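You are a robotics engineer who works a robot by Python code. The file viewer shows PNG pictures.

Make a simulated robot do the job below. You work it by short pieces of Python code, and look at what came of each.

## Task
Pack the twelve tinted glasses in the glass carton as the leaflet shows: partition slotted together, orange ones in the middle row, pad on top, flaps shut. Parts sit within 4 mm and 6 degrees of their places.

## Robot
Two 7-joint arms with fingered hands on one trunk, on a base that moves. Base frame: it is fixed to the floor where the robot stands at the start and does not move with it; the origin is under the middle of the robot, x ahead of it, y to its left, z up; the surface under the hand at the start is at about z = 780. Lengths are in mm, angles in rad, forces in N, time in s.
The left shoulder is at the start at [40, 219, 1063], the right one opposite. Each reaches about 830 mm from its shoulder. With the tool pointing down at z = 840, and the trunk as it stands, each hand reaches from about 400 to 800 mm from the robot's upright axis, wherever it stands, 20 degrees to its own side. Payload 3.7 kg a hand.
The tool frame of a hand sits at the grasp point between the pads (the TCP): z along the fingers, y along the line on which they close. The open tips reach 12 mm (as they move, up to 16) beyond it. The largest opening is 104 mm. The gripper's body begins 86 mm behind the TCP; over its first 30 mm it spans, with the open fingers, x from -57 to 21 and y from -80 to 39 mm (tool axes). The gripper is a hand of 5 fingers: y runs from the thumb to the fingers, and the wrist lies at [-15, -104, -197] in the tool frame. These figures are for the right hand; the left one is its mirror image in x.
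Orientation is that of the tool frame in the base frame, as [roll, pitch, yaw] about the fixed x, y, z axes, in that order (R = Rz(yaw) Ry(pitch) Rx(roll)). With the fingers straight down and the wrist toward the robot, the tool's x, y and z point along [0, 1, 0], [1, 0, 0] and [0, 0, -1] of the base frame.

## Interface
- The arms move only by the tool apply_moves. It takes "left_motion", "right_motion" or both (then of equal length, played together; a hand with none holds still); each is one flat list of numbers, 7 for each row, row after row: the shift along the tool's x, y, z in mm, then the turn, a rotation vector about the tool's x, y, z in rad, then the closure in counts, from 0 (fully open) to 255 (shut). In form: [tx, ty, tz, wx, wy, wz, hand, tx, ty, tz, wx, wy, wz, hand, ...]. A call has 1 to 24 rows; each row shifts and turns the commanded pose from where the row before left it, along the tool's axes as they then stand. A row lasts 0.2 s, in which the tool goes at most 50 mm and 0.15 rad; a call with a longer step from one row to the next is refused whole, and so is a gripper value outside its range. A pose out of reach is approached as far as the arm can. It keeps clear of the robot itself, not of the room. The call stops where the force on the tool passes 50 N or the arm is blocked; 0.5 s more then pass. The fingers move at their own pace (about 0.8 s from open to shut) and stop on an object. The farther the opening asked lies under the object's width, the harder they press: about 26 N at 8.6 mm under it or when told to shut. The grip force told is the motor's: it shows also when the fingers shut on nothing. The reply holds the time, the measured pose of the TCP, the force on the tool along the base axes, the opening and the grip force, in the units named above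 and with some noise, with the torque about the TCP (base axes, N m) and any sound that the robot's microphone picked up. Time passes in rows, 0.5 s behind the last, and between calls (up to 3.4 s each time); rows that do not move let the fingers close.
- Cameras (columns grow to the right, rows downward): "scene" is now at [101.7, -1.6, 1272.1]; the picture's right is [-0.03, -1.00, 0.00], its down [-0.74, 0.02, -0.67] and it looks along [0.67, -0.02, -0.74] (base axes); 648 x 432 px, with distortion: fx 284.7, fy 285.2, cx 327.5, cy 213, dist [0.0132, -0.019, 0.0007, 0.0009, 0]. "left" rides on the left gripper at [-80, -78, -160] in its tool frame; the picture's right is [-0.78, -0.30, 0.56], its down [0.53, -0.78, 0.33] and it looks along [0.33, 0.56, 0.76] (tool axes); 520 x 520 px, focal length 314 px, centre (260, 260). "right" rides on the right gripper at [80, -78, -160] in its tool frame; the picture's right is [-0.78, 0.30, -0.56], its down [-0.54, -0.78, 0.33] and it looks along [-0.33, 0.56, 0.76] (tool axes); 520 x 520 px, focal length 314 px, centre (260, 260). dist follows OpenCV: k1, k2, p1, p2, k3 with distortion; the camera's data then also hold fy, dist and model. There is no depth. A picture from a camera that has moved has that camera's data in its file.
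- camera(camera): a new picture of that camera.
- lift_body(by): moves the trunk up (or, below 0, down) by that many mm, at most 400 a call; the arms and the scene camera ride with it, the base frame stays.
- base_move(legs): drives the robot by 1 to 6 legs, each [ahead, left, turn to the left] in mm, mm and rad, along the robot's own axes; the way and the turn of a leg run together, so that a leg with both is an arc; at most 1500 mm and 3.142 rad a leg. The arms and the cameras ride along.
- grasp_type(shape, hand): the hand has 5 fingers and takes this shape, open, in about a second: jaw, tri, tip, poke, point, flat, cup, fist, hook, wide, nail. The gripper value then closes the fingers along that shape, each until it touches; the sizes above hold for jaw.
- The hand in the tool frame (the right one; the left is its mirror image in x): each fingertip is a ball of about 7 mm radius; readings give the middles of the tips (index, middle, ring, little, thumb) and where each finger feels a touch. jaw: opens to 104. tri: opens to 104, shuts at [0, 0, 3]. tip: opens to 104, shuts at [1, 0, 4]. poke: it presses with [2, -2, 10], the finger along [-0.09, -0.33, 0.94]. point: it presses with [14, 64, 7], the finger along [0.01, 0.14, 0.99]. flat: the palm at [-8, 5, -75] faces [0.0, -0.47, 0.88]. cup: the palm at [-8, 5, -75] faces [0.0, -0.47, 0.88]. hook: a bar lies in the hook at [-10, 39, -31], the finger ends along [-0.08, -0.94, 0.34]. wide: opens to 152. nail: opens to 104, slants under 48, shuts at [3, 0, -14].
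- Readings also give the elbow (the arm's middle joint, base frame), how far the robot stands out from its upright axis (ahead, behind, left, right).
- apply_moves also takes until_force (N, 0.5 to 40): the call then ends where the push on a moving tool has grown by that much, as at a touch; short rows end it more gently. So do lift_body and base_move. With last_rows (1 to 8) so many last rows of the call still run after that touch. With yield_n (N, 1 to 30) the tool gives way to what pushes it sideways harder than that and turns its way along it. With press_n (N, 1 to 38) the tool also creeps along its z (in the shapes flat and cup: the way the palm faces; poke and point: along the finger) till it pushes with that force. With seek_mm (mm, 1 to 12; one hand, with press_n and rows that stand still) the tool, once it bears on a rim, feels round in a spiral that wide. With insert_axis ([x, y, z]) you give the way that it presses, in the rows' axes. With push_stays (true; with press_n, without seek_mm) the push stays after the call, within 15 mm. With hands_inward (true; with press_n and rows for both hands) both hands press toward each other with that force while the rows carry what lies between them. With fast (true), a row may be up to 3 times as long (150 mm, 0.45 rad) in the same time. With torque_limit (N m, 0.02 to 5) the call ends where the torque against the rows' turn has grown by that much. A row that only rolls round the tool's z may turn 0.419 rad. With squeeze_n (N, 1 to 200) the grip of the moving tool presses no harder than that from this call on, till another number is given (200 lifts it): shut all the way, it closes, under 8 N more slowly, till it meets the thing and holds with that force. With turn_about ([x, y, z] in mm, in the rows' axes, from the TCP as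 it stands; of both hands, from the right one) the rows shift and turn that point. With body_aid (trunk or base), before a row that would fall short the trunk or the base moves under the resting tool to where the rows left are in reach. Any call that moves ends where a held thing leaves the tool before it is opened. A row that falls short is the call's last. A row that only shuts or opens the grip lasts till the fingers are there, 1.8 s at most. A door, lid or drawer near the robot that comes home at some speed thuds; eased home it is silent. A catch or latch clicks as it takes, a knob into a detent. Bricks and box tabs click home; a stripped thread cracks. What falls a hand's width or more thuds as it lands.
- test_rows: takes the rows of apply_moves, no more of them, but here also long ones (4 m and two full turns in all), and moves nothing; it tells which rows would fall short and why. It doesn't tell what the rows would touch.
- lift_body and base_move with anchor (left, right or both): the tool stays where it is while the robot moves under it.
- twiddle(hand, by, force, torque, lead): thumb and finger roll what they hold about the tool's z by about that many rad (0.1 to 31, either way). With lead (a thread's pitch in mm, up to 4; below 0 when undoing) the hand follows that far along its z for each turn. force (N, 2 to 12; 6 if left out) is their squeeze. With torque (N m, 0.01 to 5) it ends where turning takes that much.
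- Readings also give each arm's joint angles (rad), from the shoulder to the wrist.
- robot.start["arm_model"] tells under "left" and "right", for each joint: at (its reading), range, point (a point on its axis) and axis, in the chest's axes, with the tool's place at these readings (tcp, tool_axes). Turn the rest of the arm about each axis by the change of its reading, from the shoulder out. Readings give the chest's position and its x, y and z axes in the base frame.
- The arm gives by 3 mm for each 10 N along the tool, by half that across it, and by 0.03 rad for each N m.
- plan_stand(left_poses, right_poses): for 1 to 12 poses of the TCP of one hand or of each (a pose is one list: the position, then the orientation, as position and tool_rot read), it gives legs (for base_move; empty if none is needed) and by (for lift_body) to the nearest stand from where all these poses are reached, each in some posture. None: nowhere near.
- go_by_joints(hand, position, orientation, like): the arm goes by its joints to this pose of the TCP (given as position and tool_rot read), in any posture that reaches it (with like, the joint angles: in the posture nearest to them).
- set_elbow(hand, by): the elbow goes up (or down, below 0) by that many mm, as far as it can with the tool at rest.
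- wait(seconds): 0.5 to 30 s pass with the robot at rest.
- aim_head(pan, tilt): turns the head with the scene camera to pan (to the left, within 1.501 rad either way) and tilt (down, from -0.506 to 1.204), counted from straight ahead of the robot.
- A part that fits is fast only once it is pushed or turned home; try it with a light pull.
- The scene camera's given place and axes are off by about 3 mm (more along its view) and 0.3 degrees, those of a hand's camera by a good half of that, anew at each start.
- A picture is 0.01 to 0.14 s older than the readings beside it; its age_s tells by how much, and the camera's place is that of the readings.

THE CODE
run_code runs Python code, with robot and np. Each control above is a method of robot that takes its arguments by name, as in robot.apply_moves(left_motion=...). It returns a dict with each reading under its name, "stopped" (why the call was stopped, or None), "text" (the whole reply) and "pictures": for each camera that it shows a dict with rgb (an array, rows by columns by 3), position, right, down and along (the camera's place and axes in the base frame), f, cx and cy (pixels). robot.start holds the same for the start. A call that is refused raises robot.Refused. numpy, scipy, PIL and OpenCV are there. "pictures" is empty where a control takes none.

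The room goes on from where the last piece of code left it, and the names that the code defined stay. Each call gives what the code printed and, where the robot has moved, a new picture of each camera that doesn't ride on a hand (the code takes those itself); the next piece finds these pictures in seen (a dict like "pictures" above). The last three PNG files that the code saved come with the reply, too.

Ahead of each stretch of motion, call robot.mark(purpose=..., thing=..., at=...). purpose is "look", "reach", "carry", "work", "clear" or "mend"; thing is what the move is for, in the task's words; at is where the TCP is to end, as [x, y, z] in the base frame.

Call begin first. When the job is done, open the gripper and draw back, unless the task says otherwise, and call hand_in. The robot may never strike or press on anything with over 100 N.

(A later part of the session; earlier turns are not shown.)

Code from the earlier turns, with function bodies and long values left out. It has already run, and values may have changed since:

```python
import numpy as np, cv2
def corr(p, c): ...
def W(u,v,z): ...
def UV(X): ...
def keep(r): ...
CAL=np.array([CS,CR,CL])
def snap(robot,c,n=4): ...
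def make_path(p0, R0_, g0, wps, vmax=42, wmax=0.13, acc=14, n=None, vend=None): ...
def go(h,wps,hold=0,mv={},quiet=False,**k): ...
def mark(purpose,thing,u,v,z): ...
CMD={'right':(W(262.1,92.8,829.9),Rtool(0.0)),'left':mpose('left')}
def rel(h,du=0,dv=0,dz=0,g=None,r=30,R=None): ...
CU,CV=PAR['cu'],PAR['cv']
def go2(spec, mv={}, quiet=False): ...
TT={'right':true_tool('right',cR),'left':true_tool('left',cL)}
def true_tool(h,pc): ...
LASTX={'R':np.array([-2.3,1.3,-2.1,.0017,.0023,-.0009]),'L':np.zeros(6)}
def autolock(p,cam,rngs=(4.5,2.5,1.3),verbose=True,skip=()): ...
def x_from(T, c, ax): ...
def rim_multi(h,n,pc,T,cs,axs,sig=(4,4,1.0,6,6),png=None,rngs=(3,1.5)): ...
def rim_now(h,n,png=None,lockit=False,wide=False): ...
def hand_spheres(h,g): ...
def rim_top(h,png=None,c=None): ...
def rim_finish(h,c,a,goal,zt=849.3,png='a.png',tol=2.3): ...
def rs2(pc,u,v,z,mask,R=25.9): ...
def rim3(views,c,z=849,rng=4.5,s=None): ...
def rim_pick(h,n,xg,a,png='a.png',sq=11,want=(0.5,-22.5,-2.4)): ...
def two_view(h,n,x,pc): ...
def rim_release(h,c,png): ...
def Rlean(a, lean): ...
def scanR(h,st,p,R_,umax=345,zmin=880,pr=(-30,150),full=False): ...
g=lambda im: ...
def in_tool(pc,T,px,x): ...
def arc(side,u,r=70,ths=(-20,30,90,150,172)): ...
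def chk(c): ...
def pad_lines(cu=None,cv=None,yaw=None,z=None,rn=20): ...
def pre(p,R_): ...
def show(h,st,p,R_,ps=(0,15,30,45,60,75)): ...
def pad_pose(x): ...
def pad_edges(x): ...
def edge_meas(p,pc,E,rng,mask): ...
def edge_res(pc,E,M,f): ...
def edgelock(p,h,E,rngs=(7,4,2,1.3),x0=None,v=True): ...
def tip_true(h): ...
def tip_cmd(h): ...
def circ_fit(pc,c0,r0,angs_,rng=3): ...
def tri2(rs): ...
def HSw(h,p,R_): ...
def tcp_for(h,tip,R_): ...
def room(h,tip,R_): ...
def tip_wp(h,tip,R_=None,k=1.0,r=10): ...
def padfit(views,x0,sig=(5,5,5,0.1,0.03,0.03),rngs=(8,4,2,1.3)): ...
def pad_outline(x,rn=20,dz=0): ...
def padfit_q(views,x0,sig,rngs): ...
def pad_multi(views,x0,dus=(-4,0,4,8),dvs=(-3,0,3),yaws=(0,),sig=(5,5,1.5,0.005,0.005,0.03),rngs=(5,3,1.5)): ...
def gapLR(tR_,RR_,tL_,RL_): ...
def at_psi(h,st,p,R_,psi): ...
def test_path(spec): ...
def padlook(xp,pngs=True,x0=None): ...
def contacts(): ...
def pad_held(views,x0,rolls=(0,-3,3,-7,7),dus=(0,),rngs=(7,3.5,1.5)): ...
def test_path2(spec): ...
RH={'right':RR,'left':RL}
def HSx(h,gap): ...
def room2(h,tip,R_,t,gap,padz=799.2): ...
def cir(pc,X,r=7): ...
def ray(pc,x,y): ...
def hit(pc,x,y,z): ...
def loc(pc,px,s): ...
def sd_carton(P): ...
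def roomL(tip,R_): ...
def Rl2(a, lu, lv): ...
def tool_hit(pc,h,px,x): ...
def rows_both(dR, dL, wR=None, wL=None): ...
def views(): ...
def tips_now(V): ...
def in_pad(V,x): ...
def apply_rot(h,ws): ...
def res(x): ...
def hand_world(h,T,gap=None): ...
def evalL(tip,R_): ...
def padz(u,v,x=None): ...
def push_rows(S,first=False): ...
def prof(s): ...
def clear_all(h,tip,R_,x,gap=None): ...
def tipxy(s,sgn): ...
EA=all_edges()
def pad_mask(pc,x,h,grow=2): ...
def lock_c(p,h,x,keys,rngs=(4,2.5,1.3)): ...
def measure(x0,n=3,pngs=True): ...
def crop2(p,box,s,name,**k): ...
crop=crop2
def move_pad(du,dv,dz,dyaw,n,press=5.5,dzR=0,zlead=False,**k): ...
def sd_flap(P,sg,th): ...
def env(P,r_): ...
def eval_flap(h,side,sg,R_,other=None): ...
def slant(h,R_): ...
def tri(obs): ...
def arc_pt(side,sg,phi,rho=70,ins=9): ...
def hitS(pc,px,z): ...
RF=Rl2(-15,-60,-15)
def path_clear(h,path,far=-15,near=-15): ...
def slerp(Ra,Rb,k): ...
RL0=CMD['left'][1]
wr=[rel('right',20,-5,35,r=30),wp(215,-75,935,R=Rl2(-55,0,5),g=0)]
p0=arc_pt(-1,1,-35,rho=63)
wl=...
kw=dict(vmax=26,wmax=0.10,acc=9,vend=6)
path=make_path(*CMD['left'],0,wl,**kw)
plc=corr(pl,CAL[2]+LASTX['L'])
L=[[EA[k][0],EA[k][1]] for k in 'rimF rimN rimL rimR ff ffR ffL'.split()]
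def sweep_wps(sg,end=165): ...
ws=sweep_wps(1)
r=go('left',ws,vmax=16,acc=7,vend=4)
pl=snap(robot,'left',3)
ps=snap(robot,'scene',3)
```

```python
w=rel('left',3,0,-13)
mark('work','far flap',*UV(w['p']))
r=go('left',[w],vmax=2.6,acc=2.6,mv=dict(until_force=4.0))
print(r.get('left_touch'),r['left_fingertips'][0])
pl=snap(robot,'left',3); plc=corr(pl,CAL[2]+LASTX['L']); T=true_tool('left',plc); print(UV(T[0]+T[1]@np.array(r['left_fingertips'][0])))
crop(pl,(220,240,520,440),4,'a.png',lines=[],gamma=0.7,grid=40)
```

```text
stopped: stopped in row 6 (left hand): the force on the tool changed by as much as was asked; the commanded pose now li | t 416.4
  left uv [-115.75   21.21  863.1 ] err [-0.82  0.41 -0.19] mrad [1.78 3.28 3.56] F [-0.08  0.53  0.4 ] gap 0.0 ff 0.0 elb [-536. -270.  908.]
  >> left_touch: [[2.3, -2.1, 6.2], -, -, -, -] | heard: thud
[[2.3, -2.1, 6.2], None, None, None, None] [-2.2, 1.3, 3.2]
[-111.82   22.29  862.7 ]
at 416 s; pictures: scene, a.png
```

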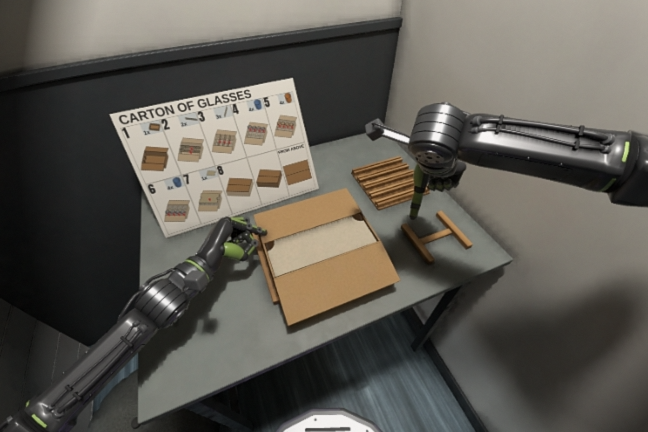

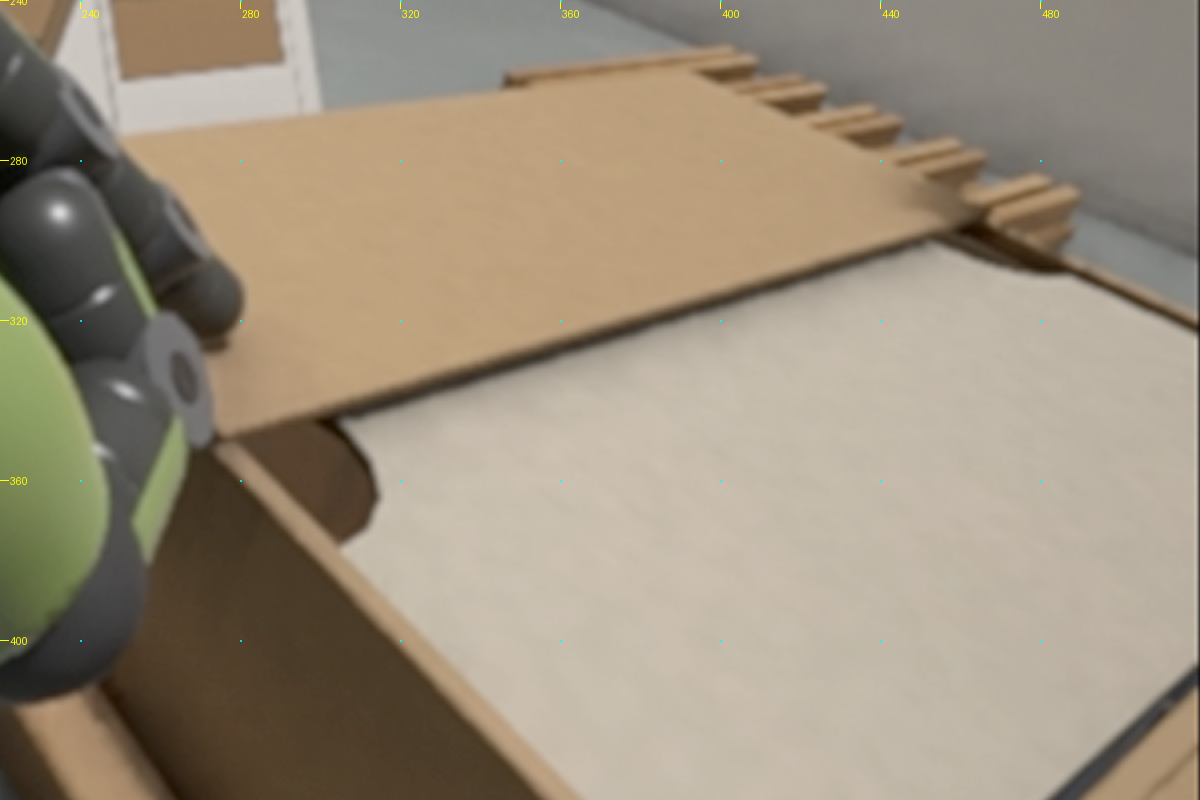

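```python
TT['left']=T
p0=arc_pt(-1,-1,-35,rho=63)
wl=[tip_wp('left',(-124,14,882),RF,r=15),tip_wp('left',(-152,-120,858),RF,r=30),tip_wp('left',p0+np.array([-25,0,12]),RF)]
kw=dict(vmax=28,wmax=0.10,acc=9,vend=6)
path=make_path(*CMD['left'],0,wl,**kw); print(p0,path_clear('left',path,far=180))
mark('reach','near flap',*UV(wl[-1]['p']))
r=go('left',wl,**kw)
pl=snap(robot,'left',4); ps=autolock(snap(robot,'scene',4),'S',verbose=False)
plc=corr(pl,CAL[2]+LASTX['L']); TT['left']=true_tool('left',plc); print(tip_true('left'),tip_cmd('left'),r['left_fingertips'][0])
shutF=[[W(CU+a*120.6,CV+b,855.7) for a,b in ((-1,91),(1,91),(1,0.5),(-1,0.5),(-1,91))]]
L=[[EA[k][0],EA[k][1]] for k in 'rimN rimL rimR nf nfR nfL'.split()]+shutF
crop(plc,(0,0,520,520),2,'a.png',lines=L,gamma=0.7,grid=40)
crop(ps,(180,160,420,350),4,'b.png',lines=L,gamma=0.8,grid=40)
```

```text
[-115.88 -146.95  818.06] [('body', 0, 4), ('body', 0, 14), ('body', 0, 14), ('body', 0, 11), ('body', 0, 11), ('body', 0, 13), ('near', 0, 17), ('near', 0, 15), ('near', 0, 12), ('near', 0, 10), ('near', 0, 9)]
stopped:  | t 419.7
  left uv [-144.75 -148.41  828.8 ] err [-0.65 -1.09 -1.52] mrad [3.44 3.06 3.04] F [-0.26 -0.25 -0.9 ] gap 0.0 ff 0.0 elb [-558. -448.  916.]
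lock S [-0.1  0.3 -0.1] [-0.8 -0.6 -0.6] 5
[-141.03 -148.37  828.63] [-139.99 -147.89  831.32] [-3.2, 1.4, 3.2]
at 420 s; pictures: scene, a.png, b.png
```

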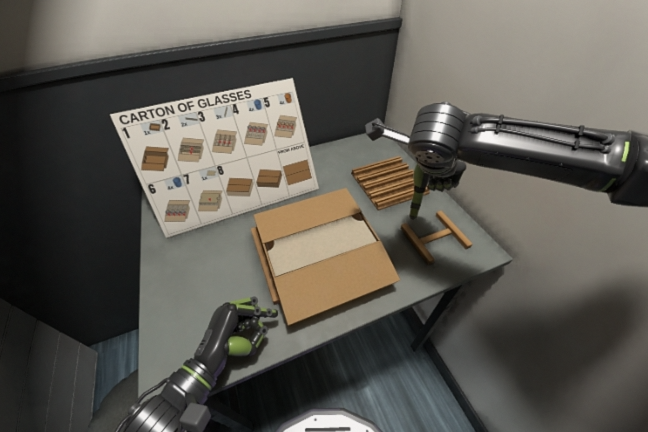

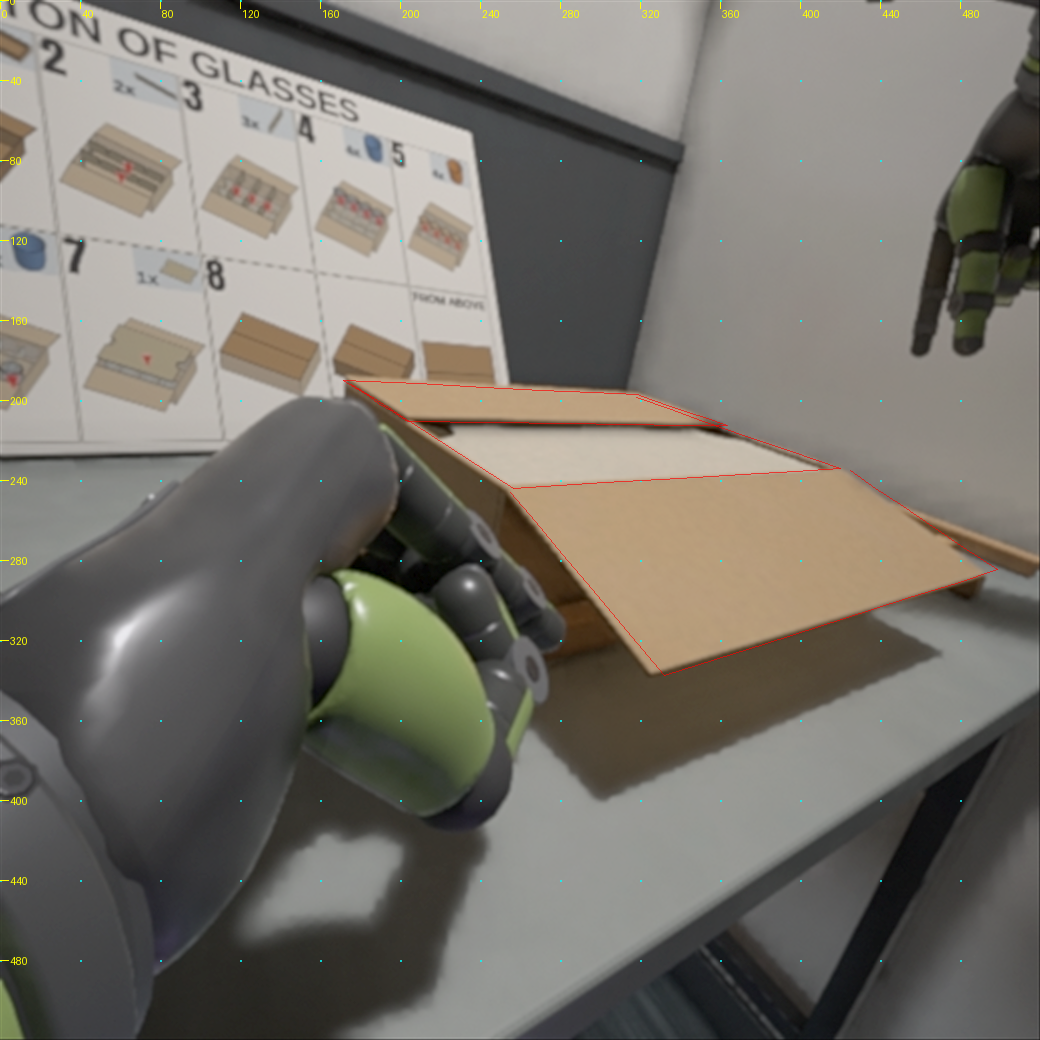

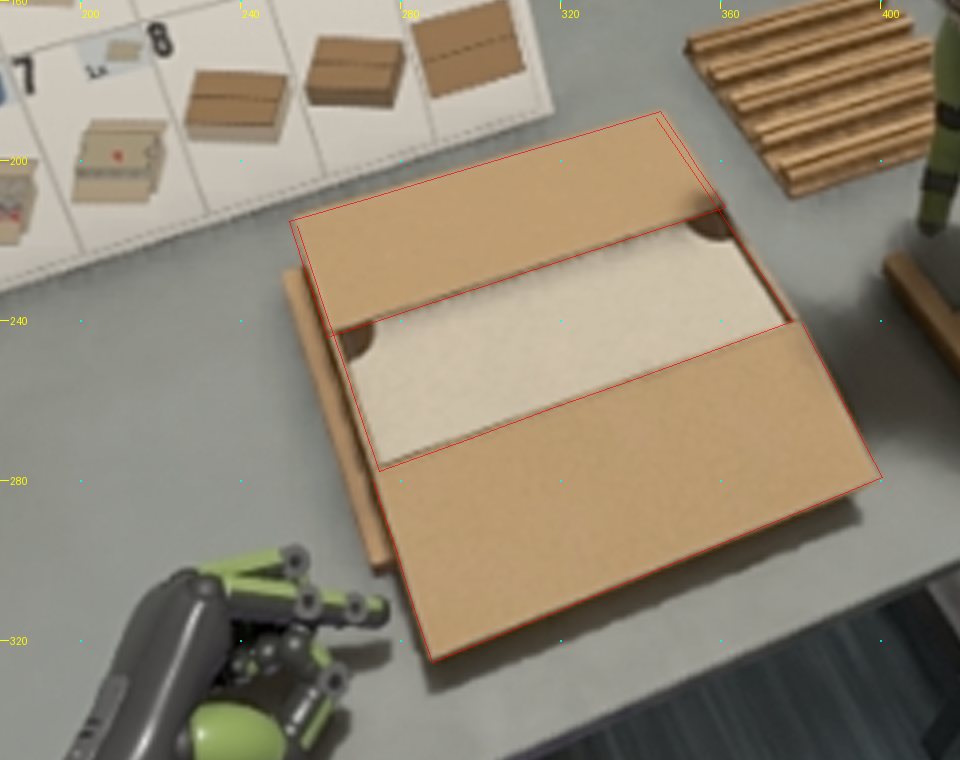

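```python
plc=edgelock(pl,'left',{k:EA[k] for k in 'nf nfL rimL'.split()},rngs=(5,2.5,1.3)); print(tip_true('left'))
off=tip_true('left')-np.array([-141.0,-148.4,828.6])
if np.abs(off).max()>4: raise SystemExit('lock doubtful')
ws=sweep_wps(-1,166)
mark('work','near flap',*UV(ws[-1]['p']))
r=go('left',ws,vmax=15,acc=7,vend=3)
print(r.get('left_touch'),r['left_fingertips'][0])
pl=snap(robot,'left',3); ps=snap(robot,'scene',3)
plc=corr(pl,CAL[2]+LASTX['L']); T=true_tool('left',plc); print(UV(T[0]+T[1]@np.array(r['left_fingertips'][0])))
crop(pl,(0,0,520,520),2,'a.png',lines=[],gamma=0.7,grid=40)
crop(ps,(180,160,420,350),4,'b.png',lines=[],gamma=0.8,grid=40)
```

```text
lock L [3.5 1.4 2.6] [ -3.9  -4.3 -11.1] {'nf': (0.0, 39), 'nfL': (0.1, 24), 'rimL': (0.5, 4)} [16, 19]
[-137.86 -149.69  827.31]
stopped:  | t 424.2
  left uv [-123.3   -26.96  872.4 ] err [-1.68 -0.02 -1.27] mrad [3.44 3.06 3.04] F [-1.28 -0.21 -0.7 ] gap 0.0 ff 0.1 elb [-546. -317.  905.]
None [-2.2, 3.6, 4.8]
[-114.19  -25.86  871.21]
at 424 s; pictures: scene, a.png, b.png
```

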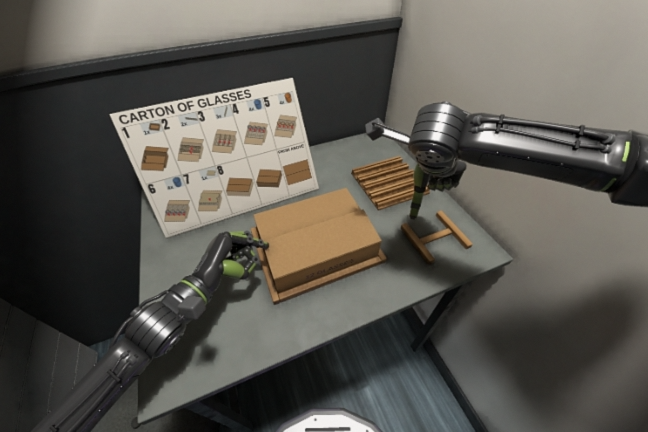

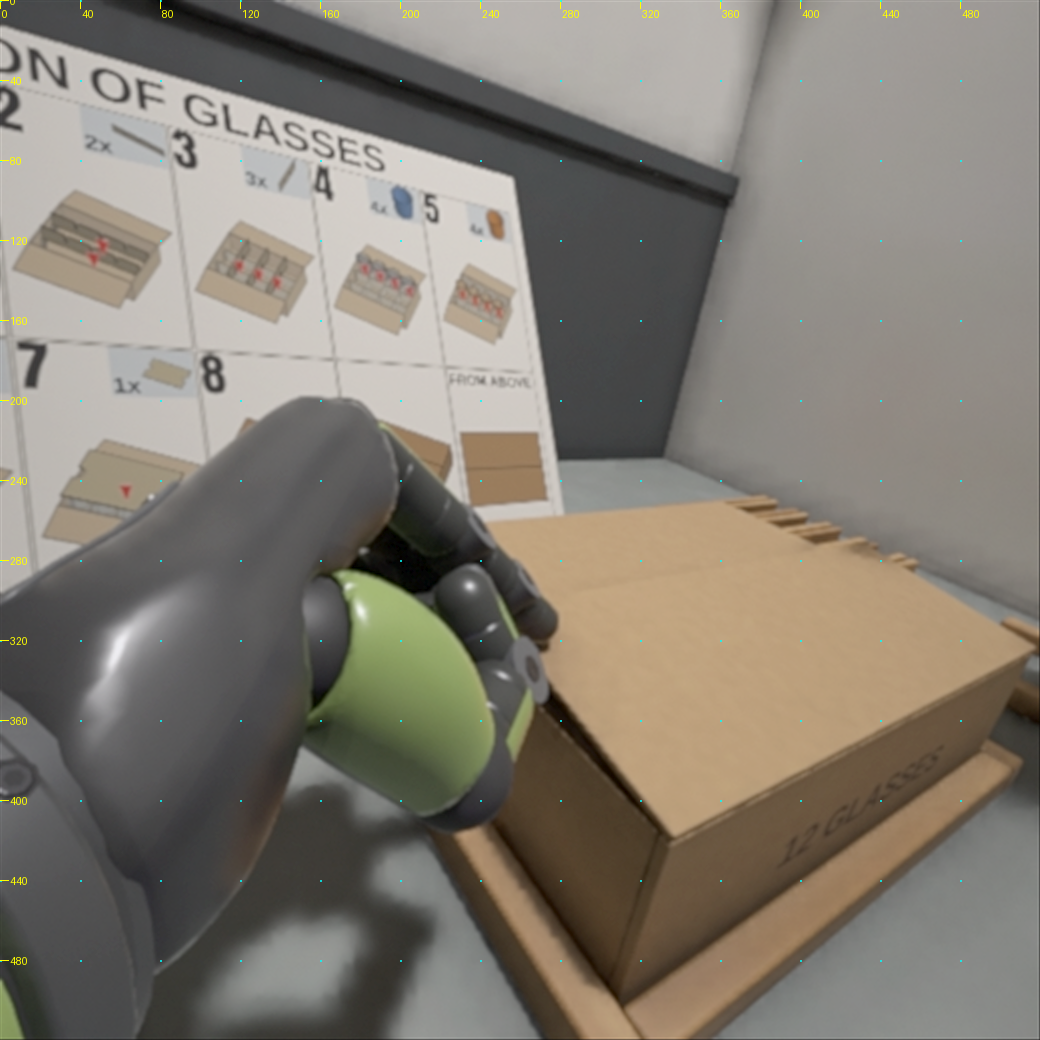

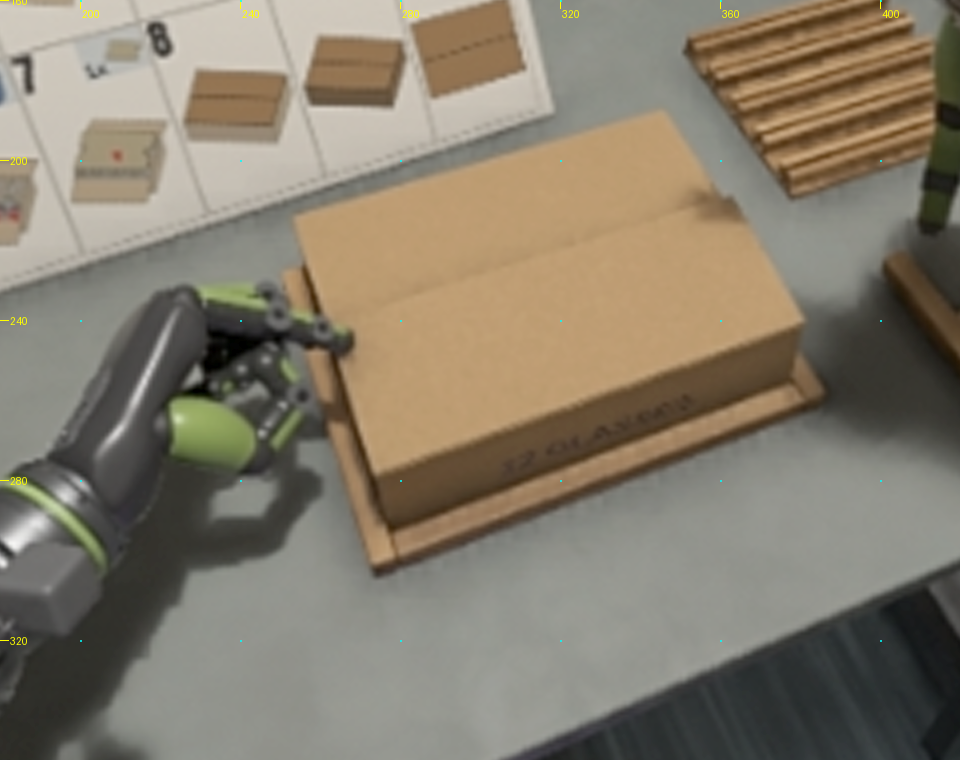

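```python
w=rel('left',5,0,-15)
mark('work','near flap',*UV(w['p']))
r=go('left',[w],vmax=1.4,acc=1.4,mv=dict(until_force=3.5))
print(r.get('left_touch'),r['left_fingertips'][0])
pl=snap(robot,'left',3); plc=corr(pl,CAL[2]+LASTX['L']); T=true_tool('left',plc); print(UV(T[0]+T[1]@np.array(r['left_fingertips'][0])))
crop(pl,(220,220,520,470),4,'a.png',lines=[],gamma=0.7,grid=40)
```

```text
stopped: stopped in row 10 (left hand): the force on the tool changed by as much as was asked; the commanded pose now l | t 426.8
  left uv [-120.3   -28.61  863.4 ] err [-1.9  -1.66 -0.63] mrad [1.98 4.47 3.82] F [1.06 0.57 1.  ] gap 0.0 ff 0.0 elb [-544. -320.  899.]
  >> left_touch: [[2.1, -3.7, 5.0], -, -, -, -]
[[2.1, -3.7, 5.0], None, None, None, None] [-2.2, -1.2, 3.2]
[-113.29  -30.52  860.26]
at 427 s; pictures: scene, a.png
```

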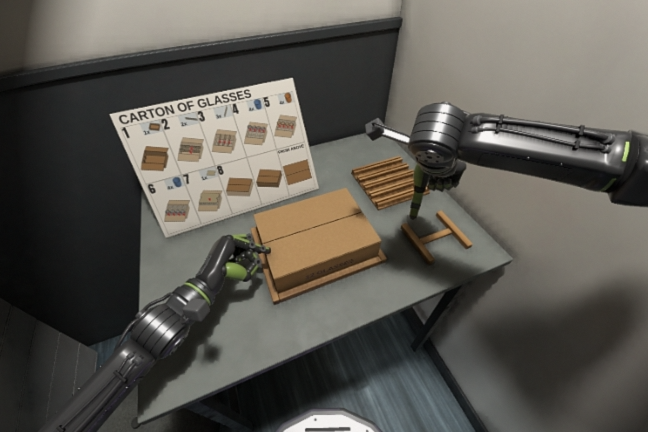

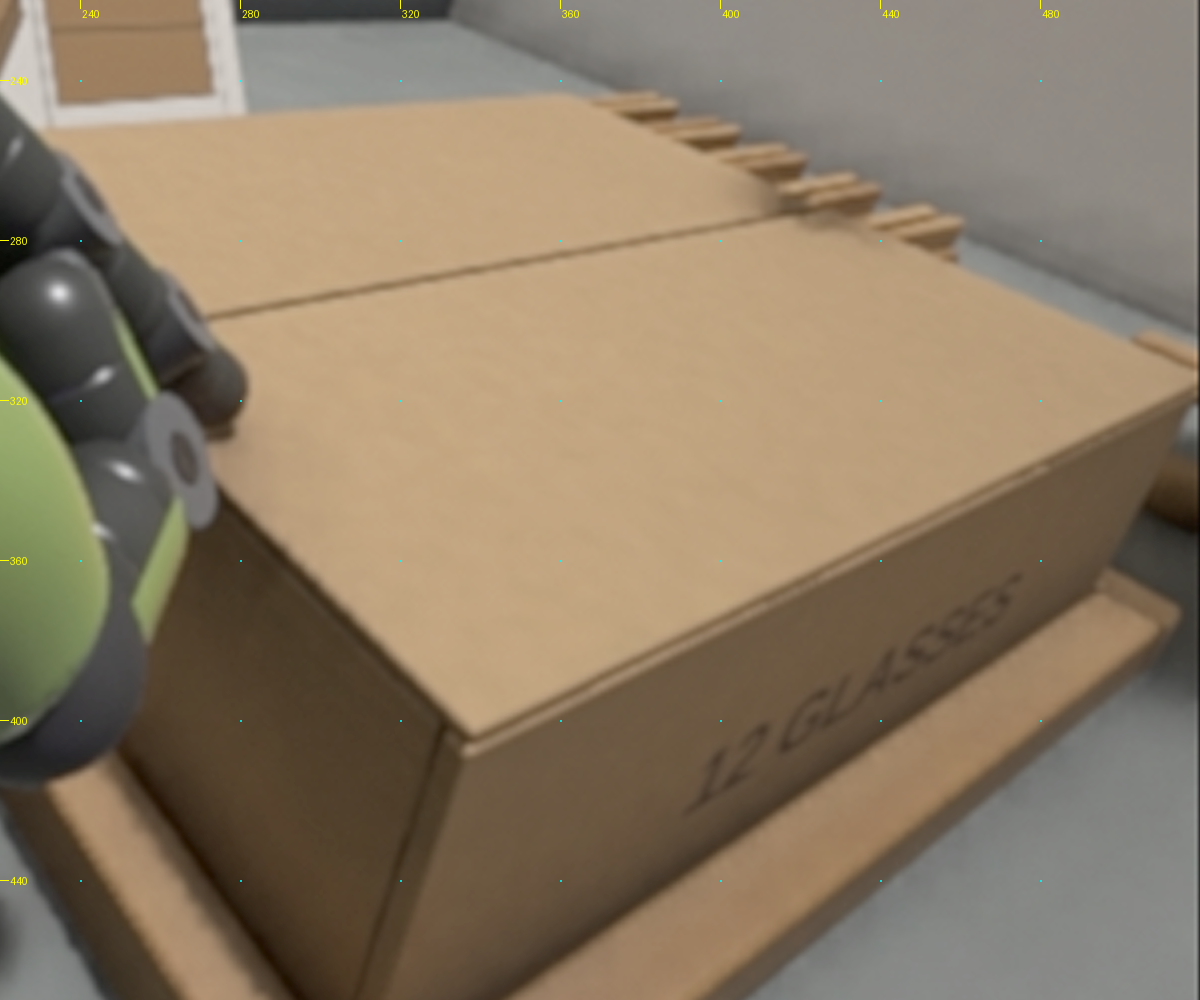

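```python
TT['left']=T
wl=[tip_wp('left',(-122,-30,884),RF,r=15),tip_wp('left',(-235,-55,945),Rl2(-25,-45,-8))]
mark('clear','near flap',*UV(wl[-1]['p']))
r=go('left',wl,vmax=30,wmax=0.09,acc=9,vend=7)
ps=autolock(snap(robot,'scene',8),'S',verbose=False); pl=snap(robot,'left',8); plc=corr(pl,CAL[2])
shut=[[W(CU+a*120.6,CV+s*b,855.7) for a,b in ((-1,91),(1,91),(1,0.5),(-1,0.5),(-1,91))] for s in (1,-1)]
crop(plc,(250,220,520,480),4,'a.png',lines=[],gamma=0.7,grid=400)
crop(ps,(230,170,410,320),6,'b.png',lines=shut,gamma=0.8,grid=400)
```

```text
stopped:  | t 429.5
  left uv [-241.43  -52.08  946.6 ] err [-0.82  0.17 -1.88] mrad [ 1.76 -1.93 -2.62] F [ 0.05 -0.22  0.9 ] gap 0.0 ff 0.1 elb [-663. -314. 1078.]
lock S [0. 0. 0.] [0. 0. 0.] 0
at 430 s; pictures: scene, a.png, b.png
```

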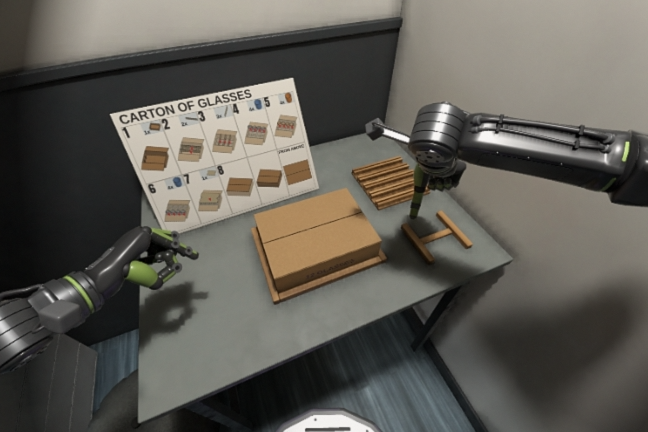

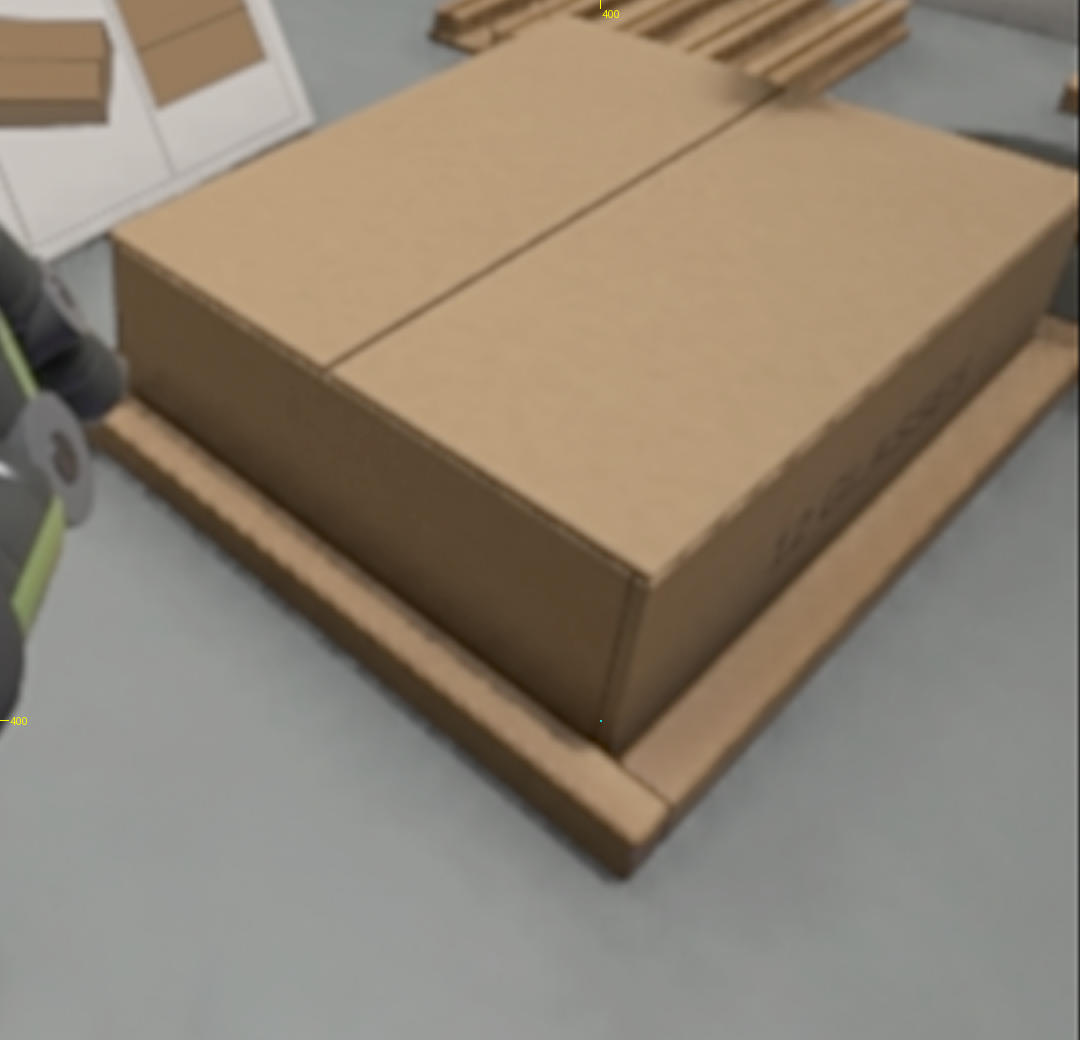

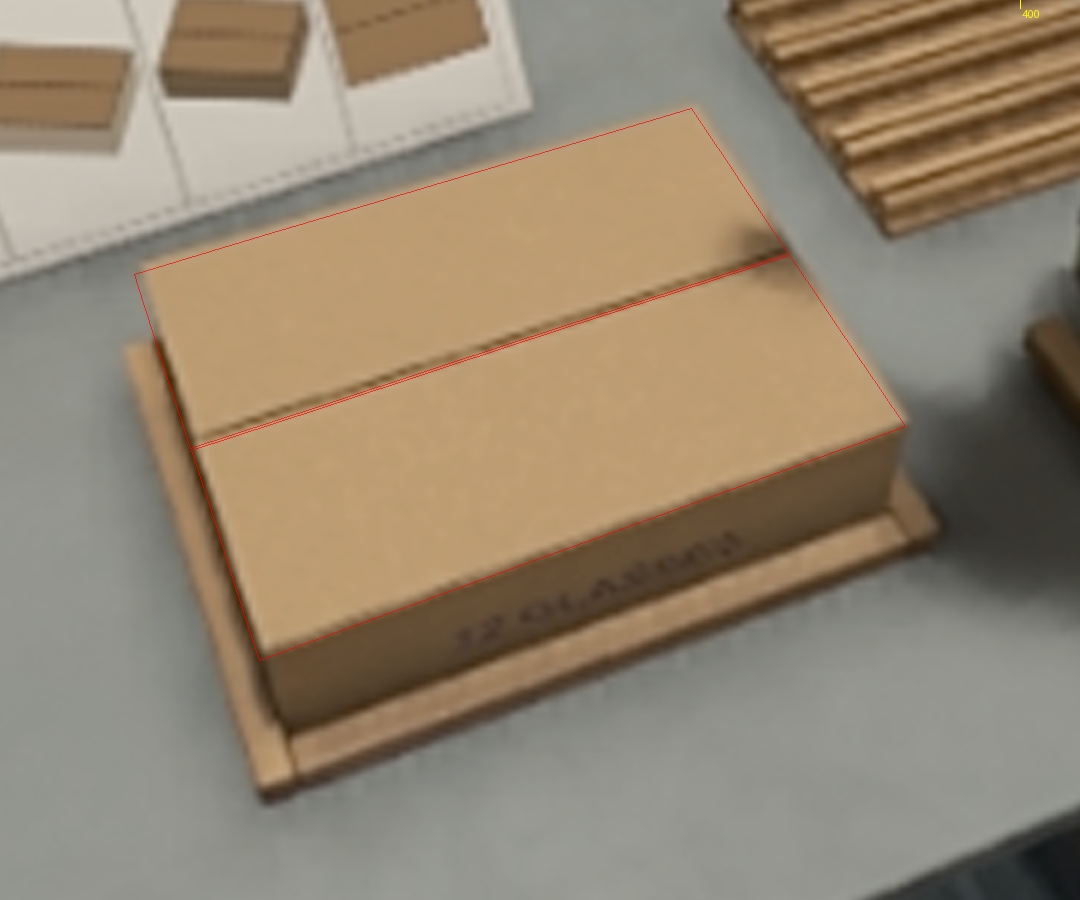

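```python
r=keep(robot.wait(seconds=3))
pl2=snap(robot,'left',8)
a=pl['rgb'][220:400,285:520].astype(float); b=pl2['rgb'][220:400,285:520].astype(float)
a*=b.mean()/a.mean(); print('max/mean difference',np.abs(a-b).mean(2).max().round(1),np.abs(a-b).mean().round(2))
crop(pl2,(270,255,430,415),6,'a.png',lines=[],gamma=0.6,grid=400)
```

```text
max/mean difference 14.4 0.79
at 433 s; pictures: scene, a.png
```

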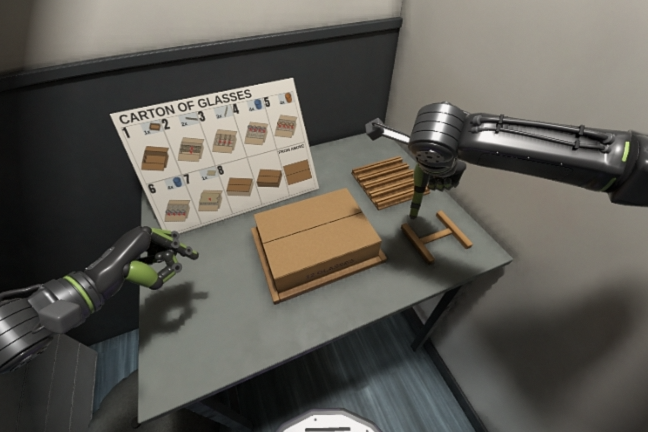

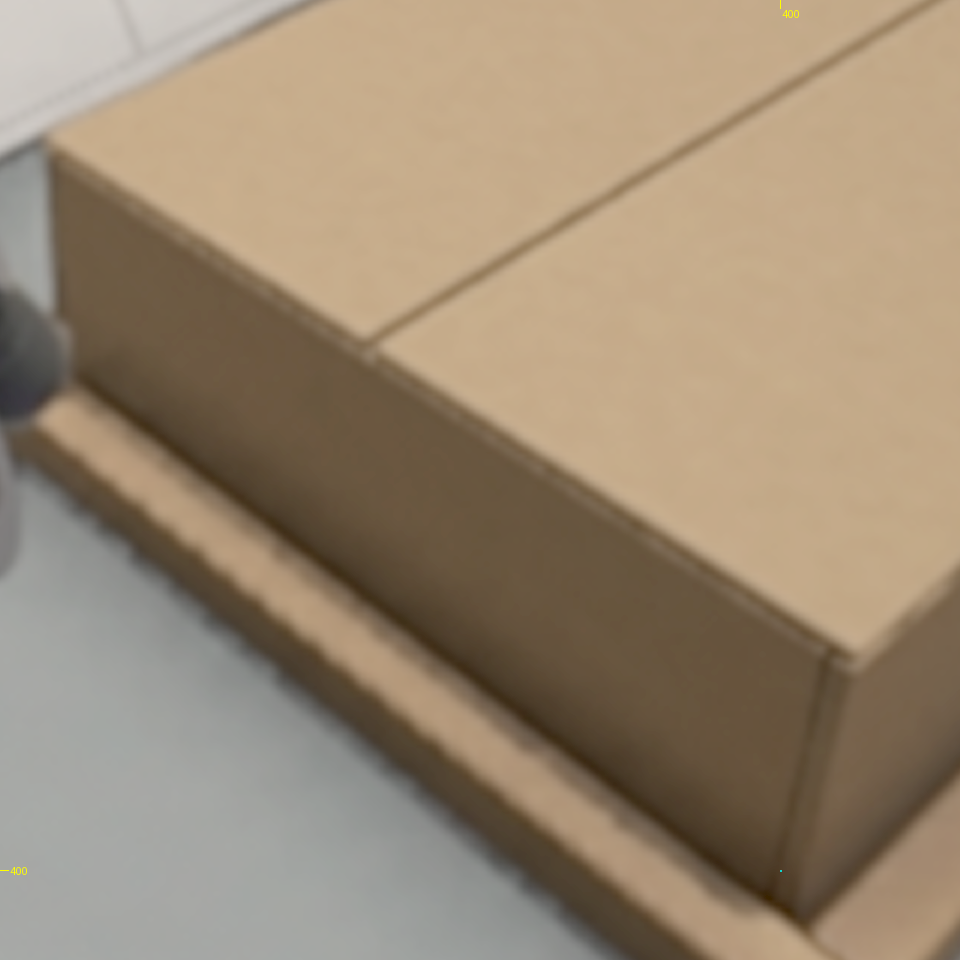

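Request:
hand_in()

```text
Handed in.
```

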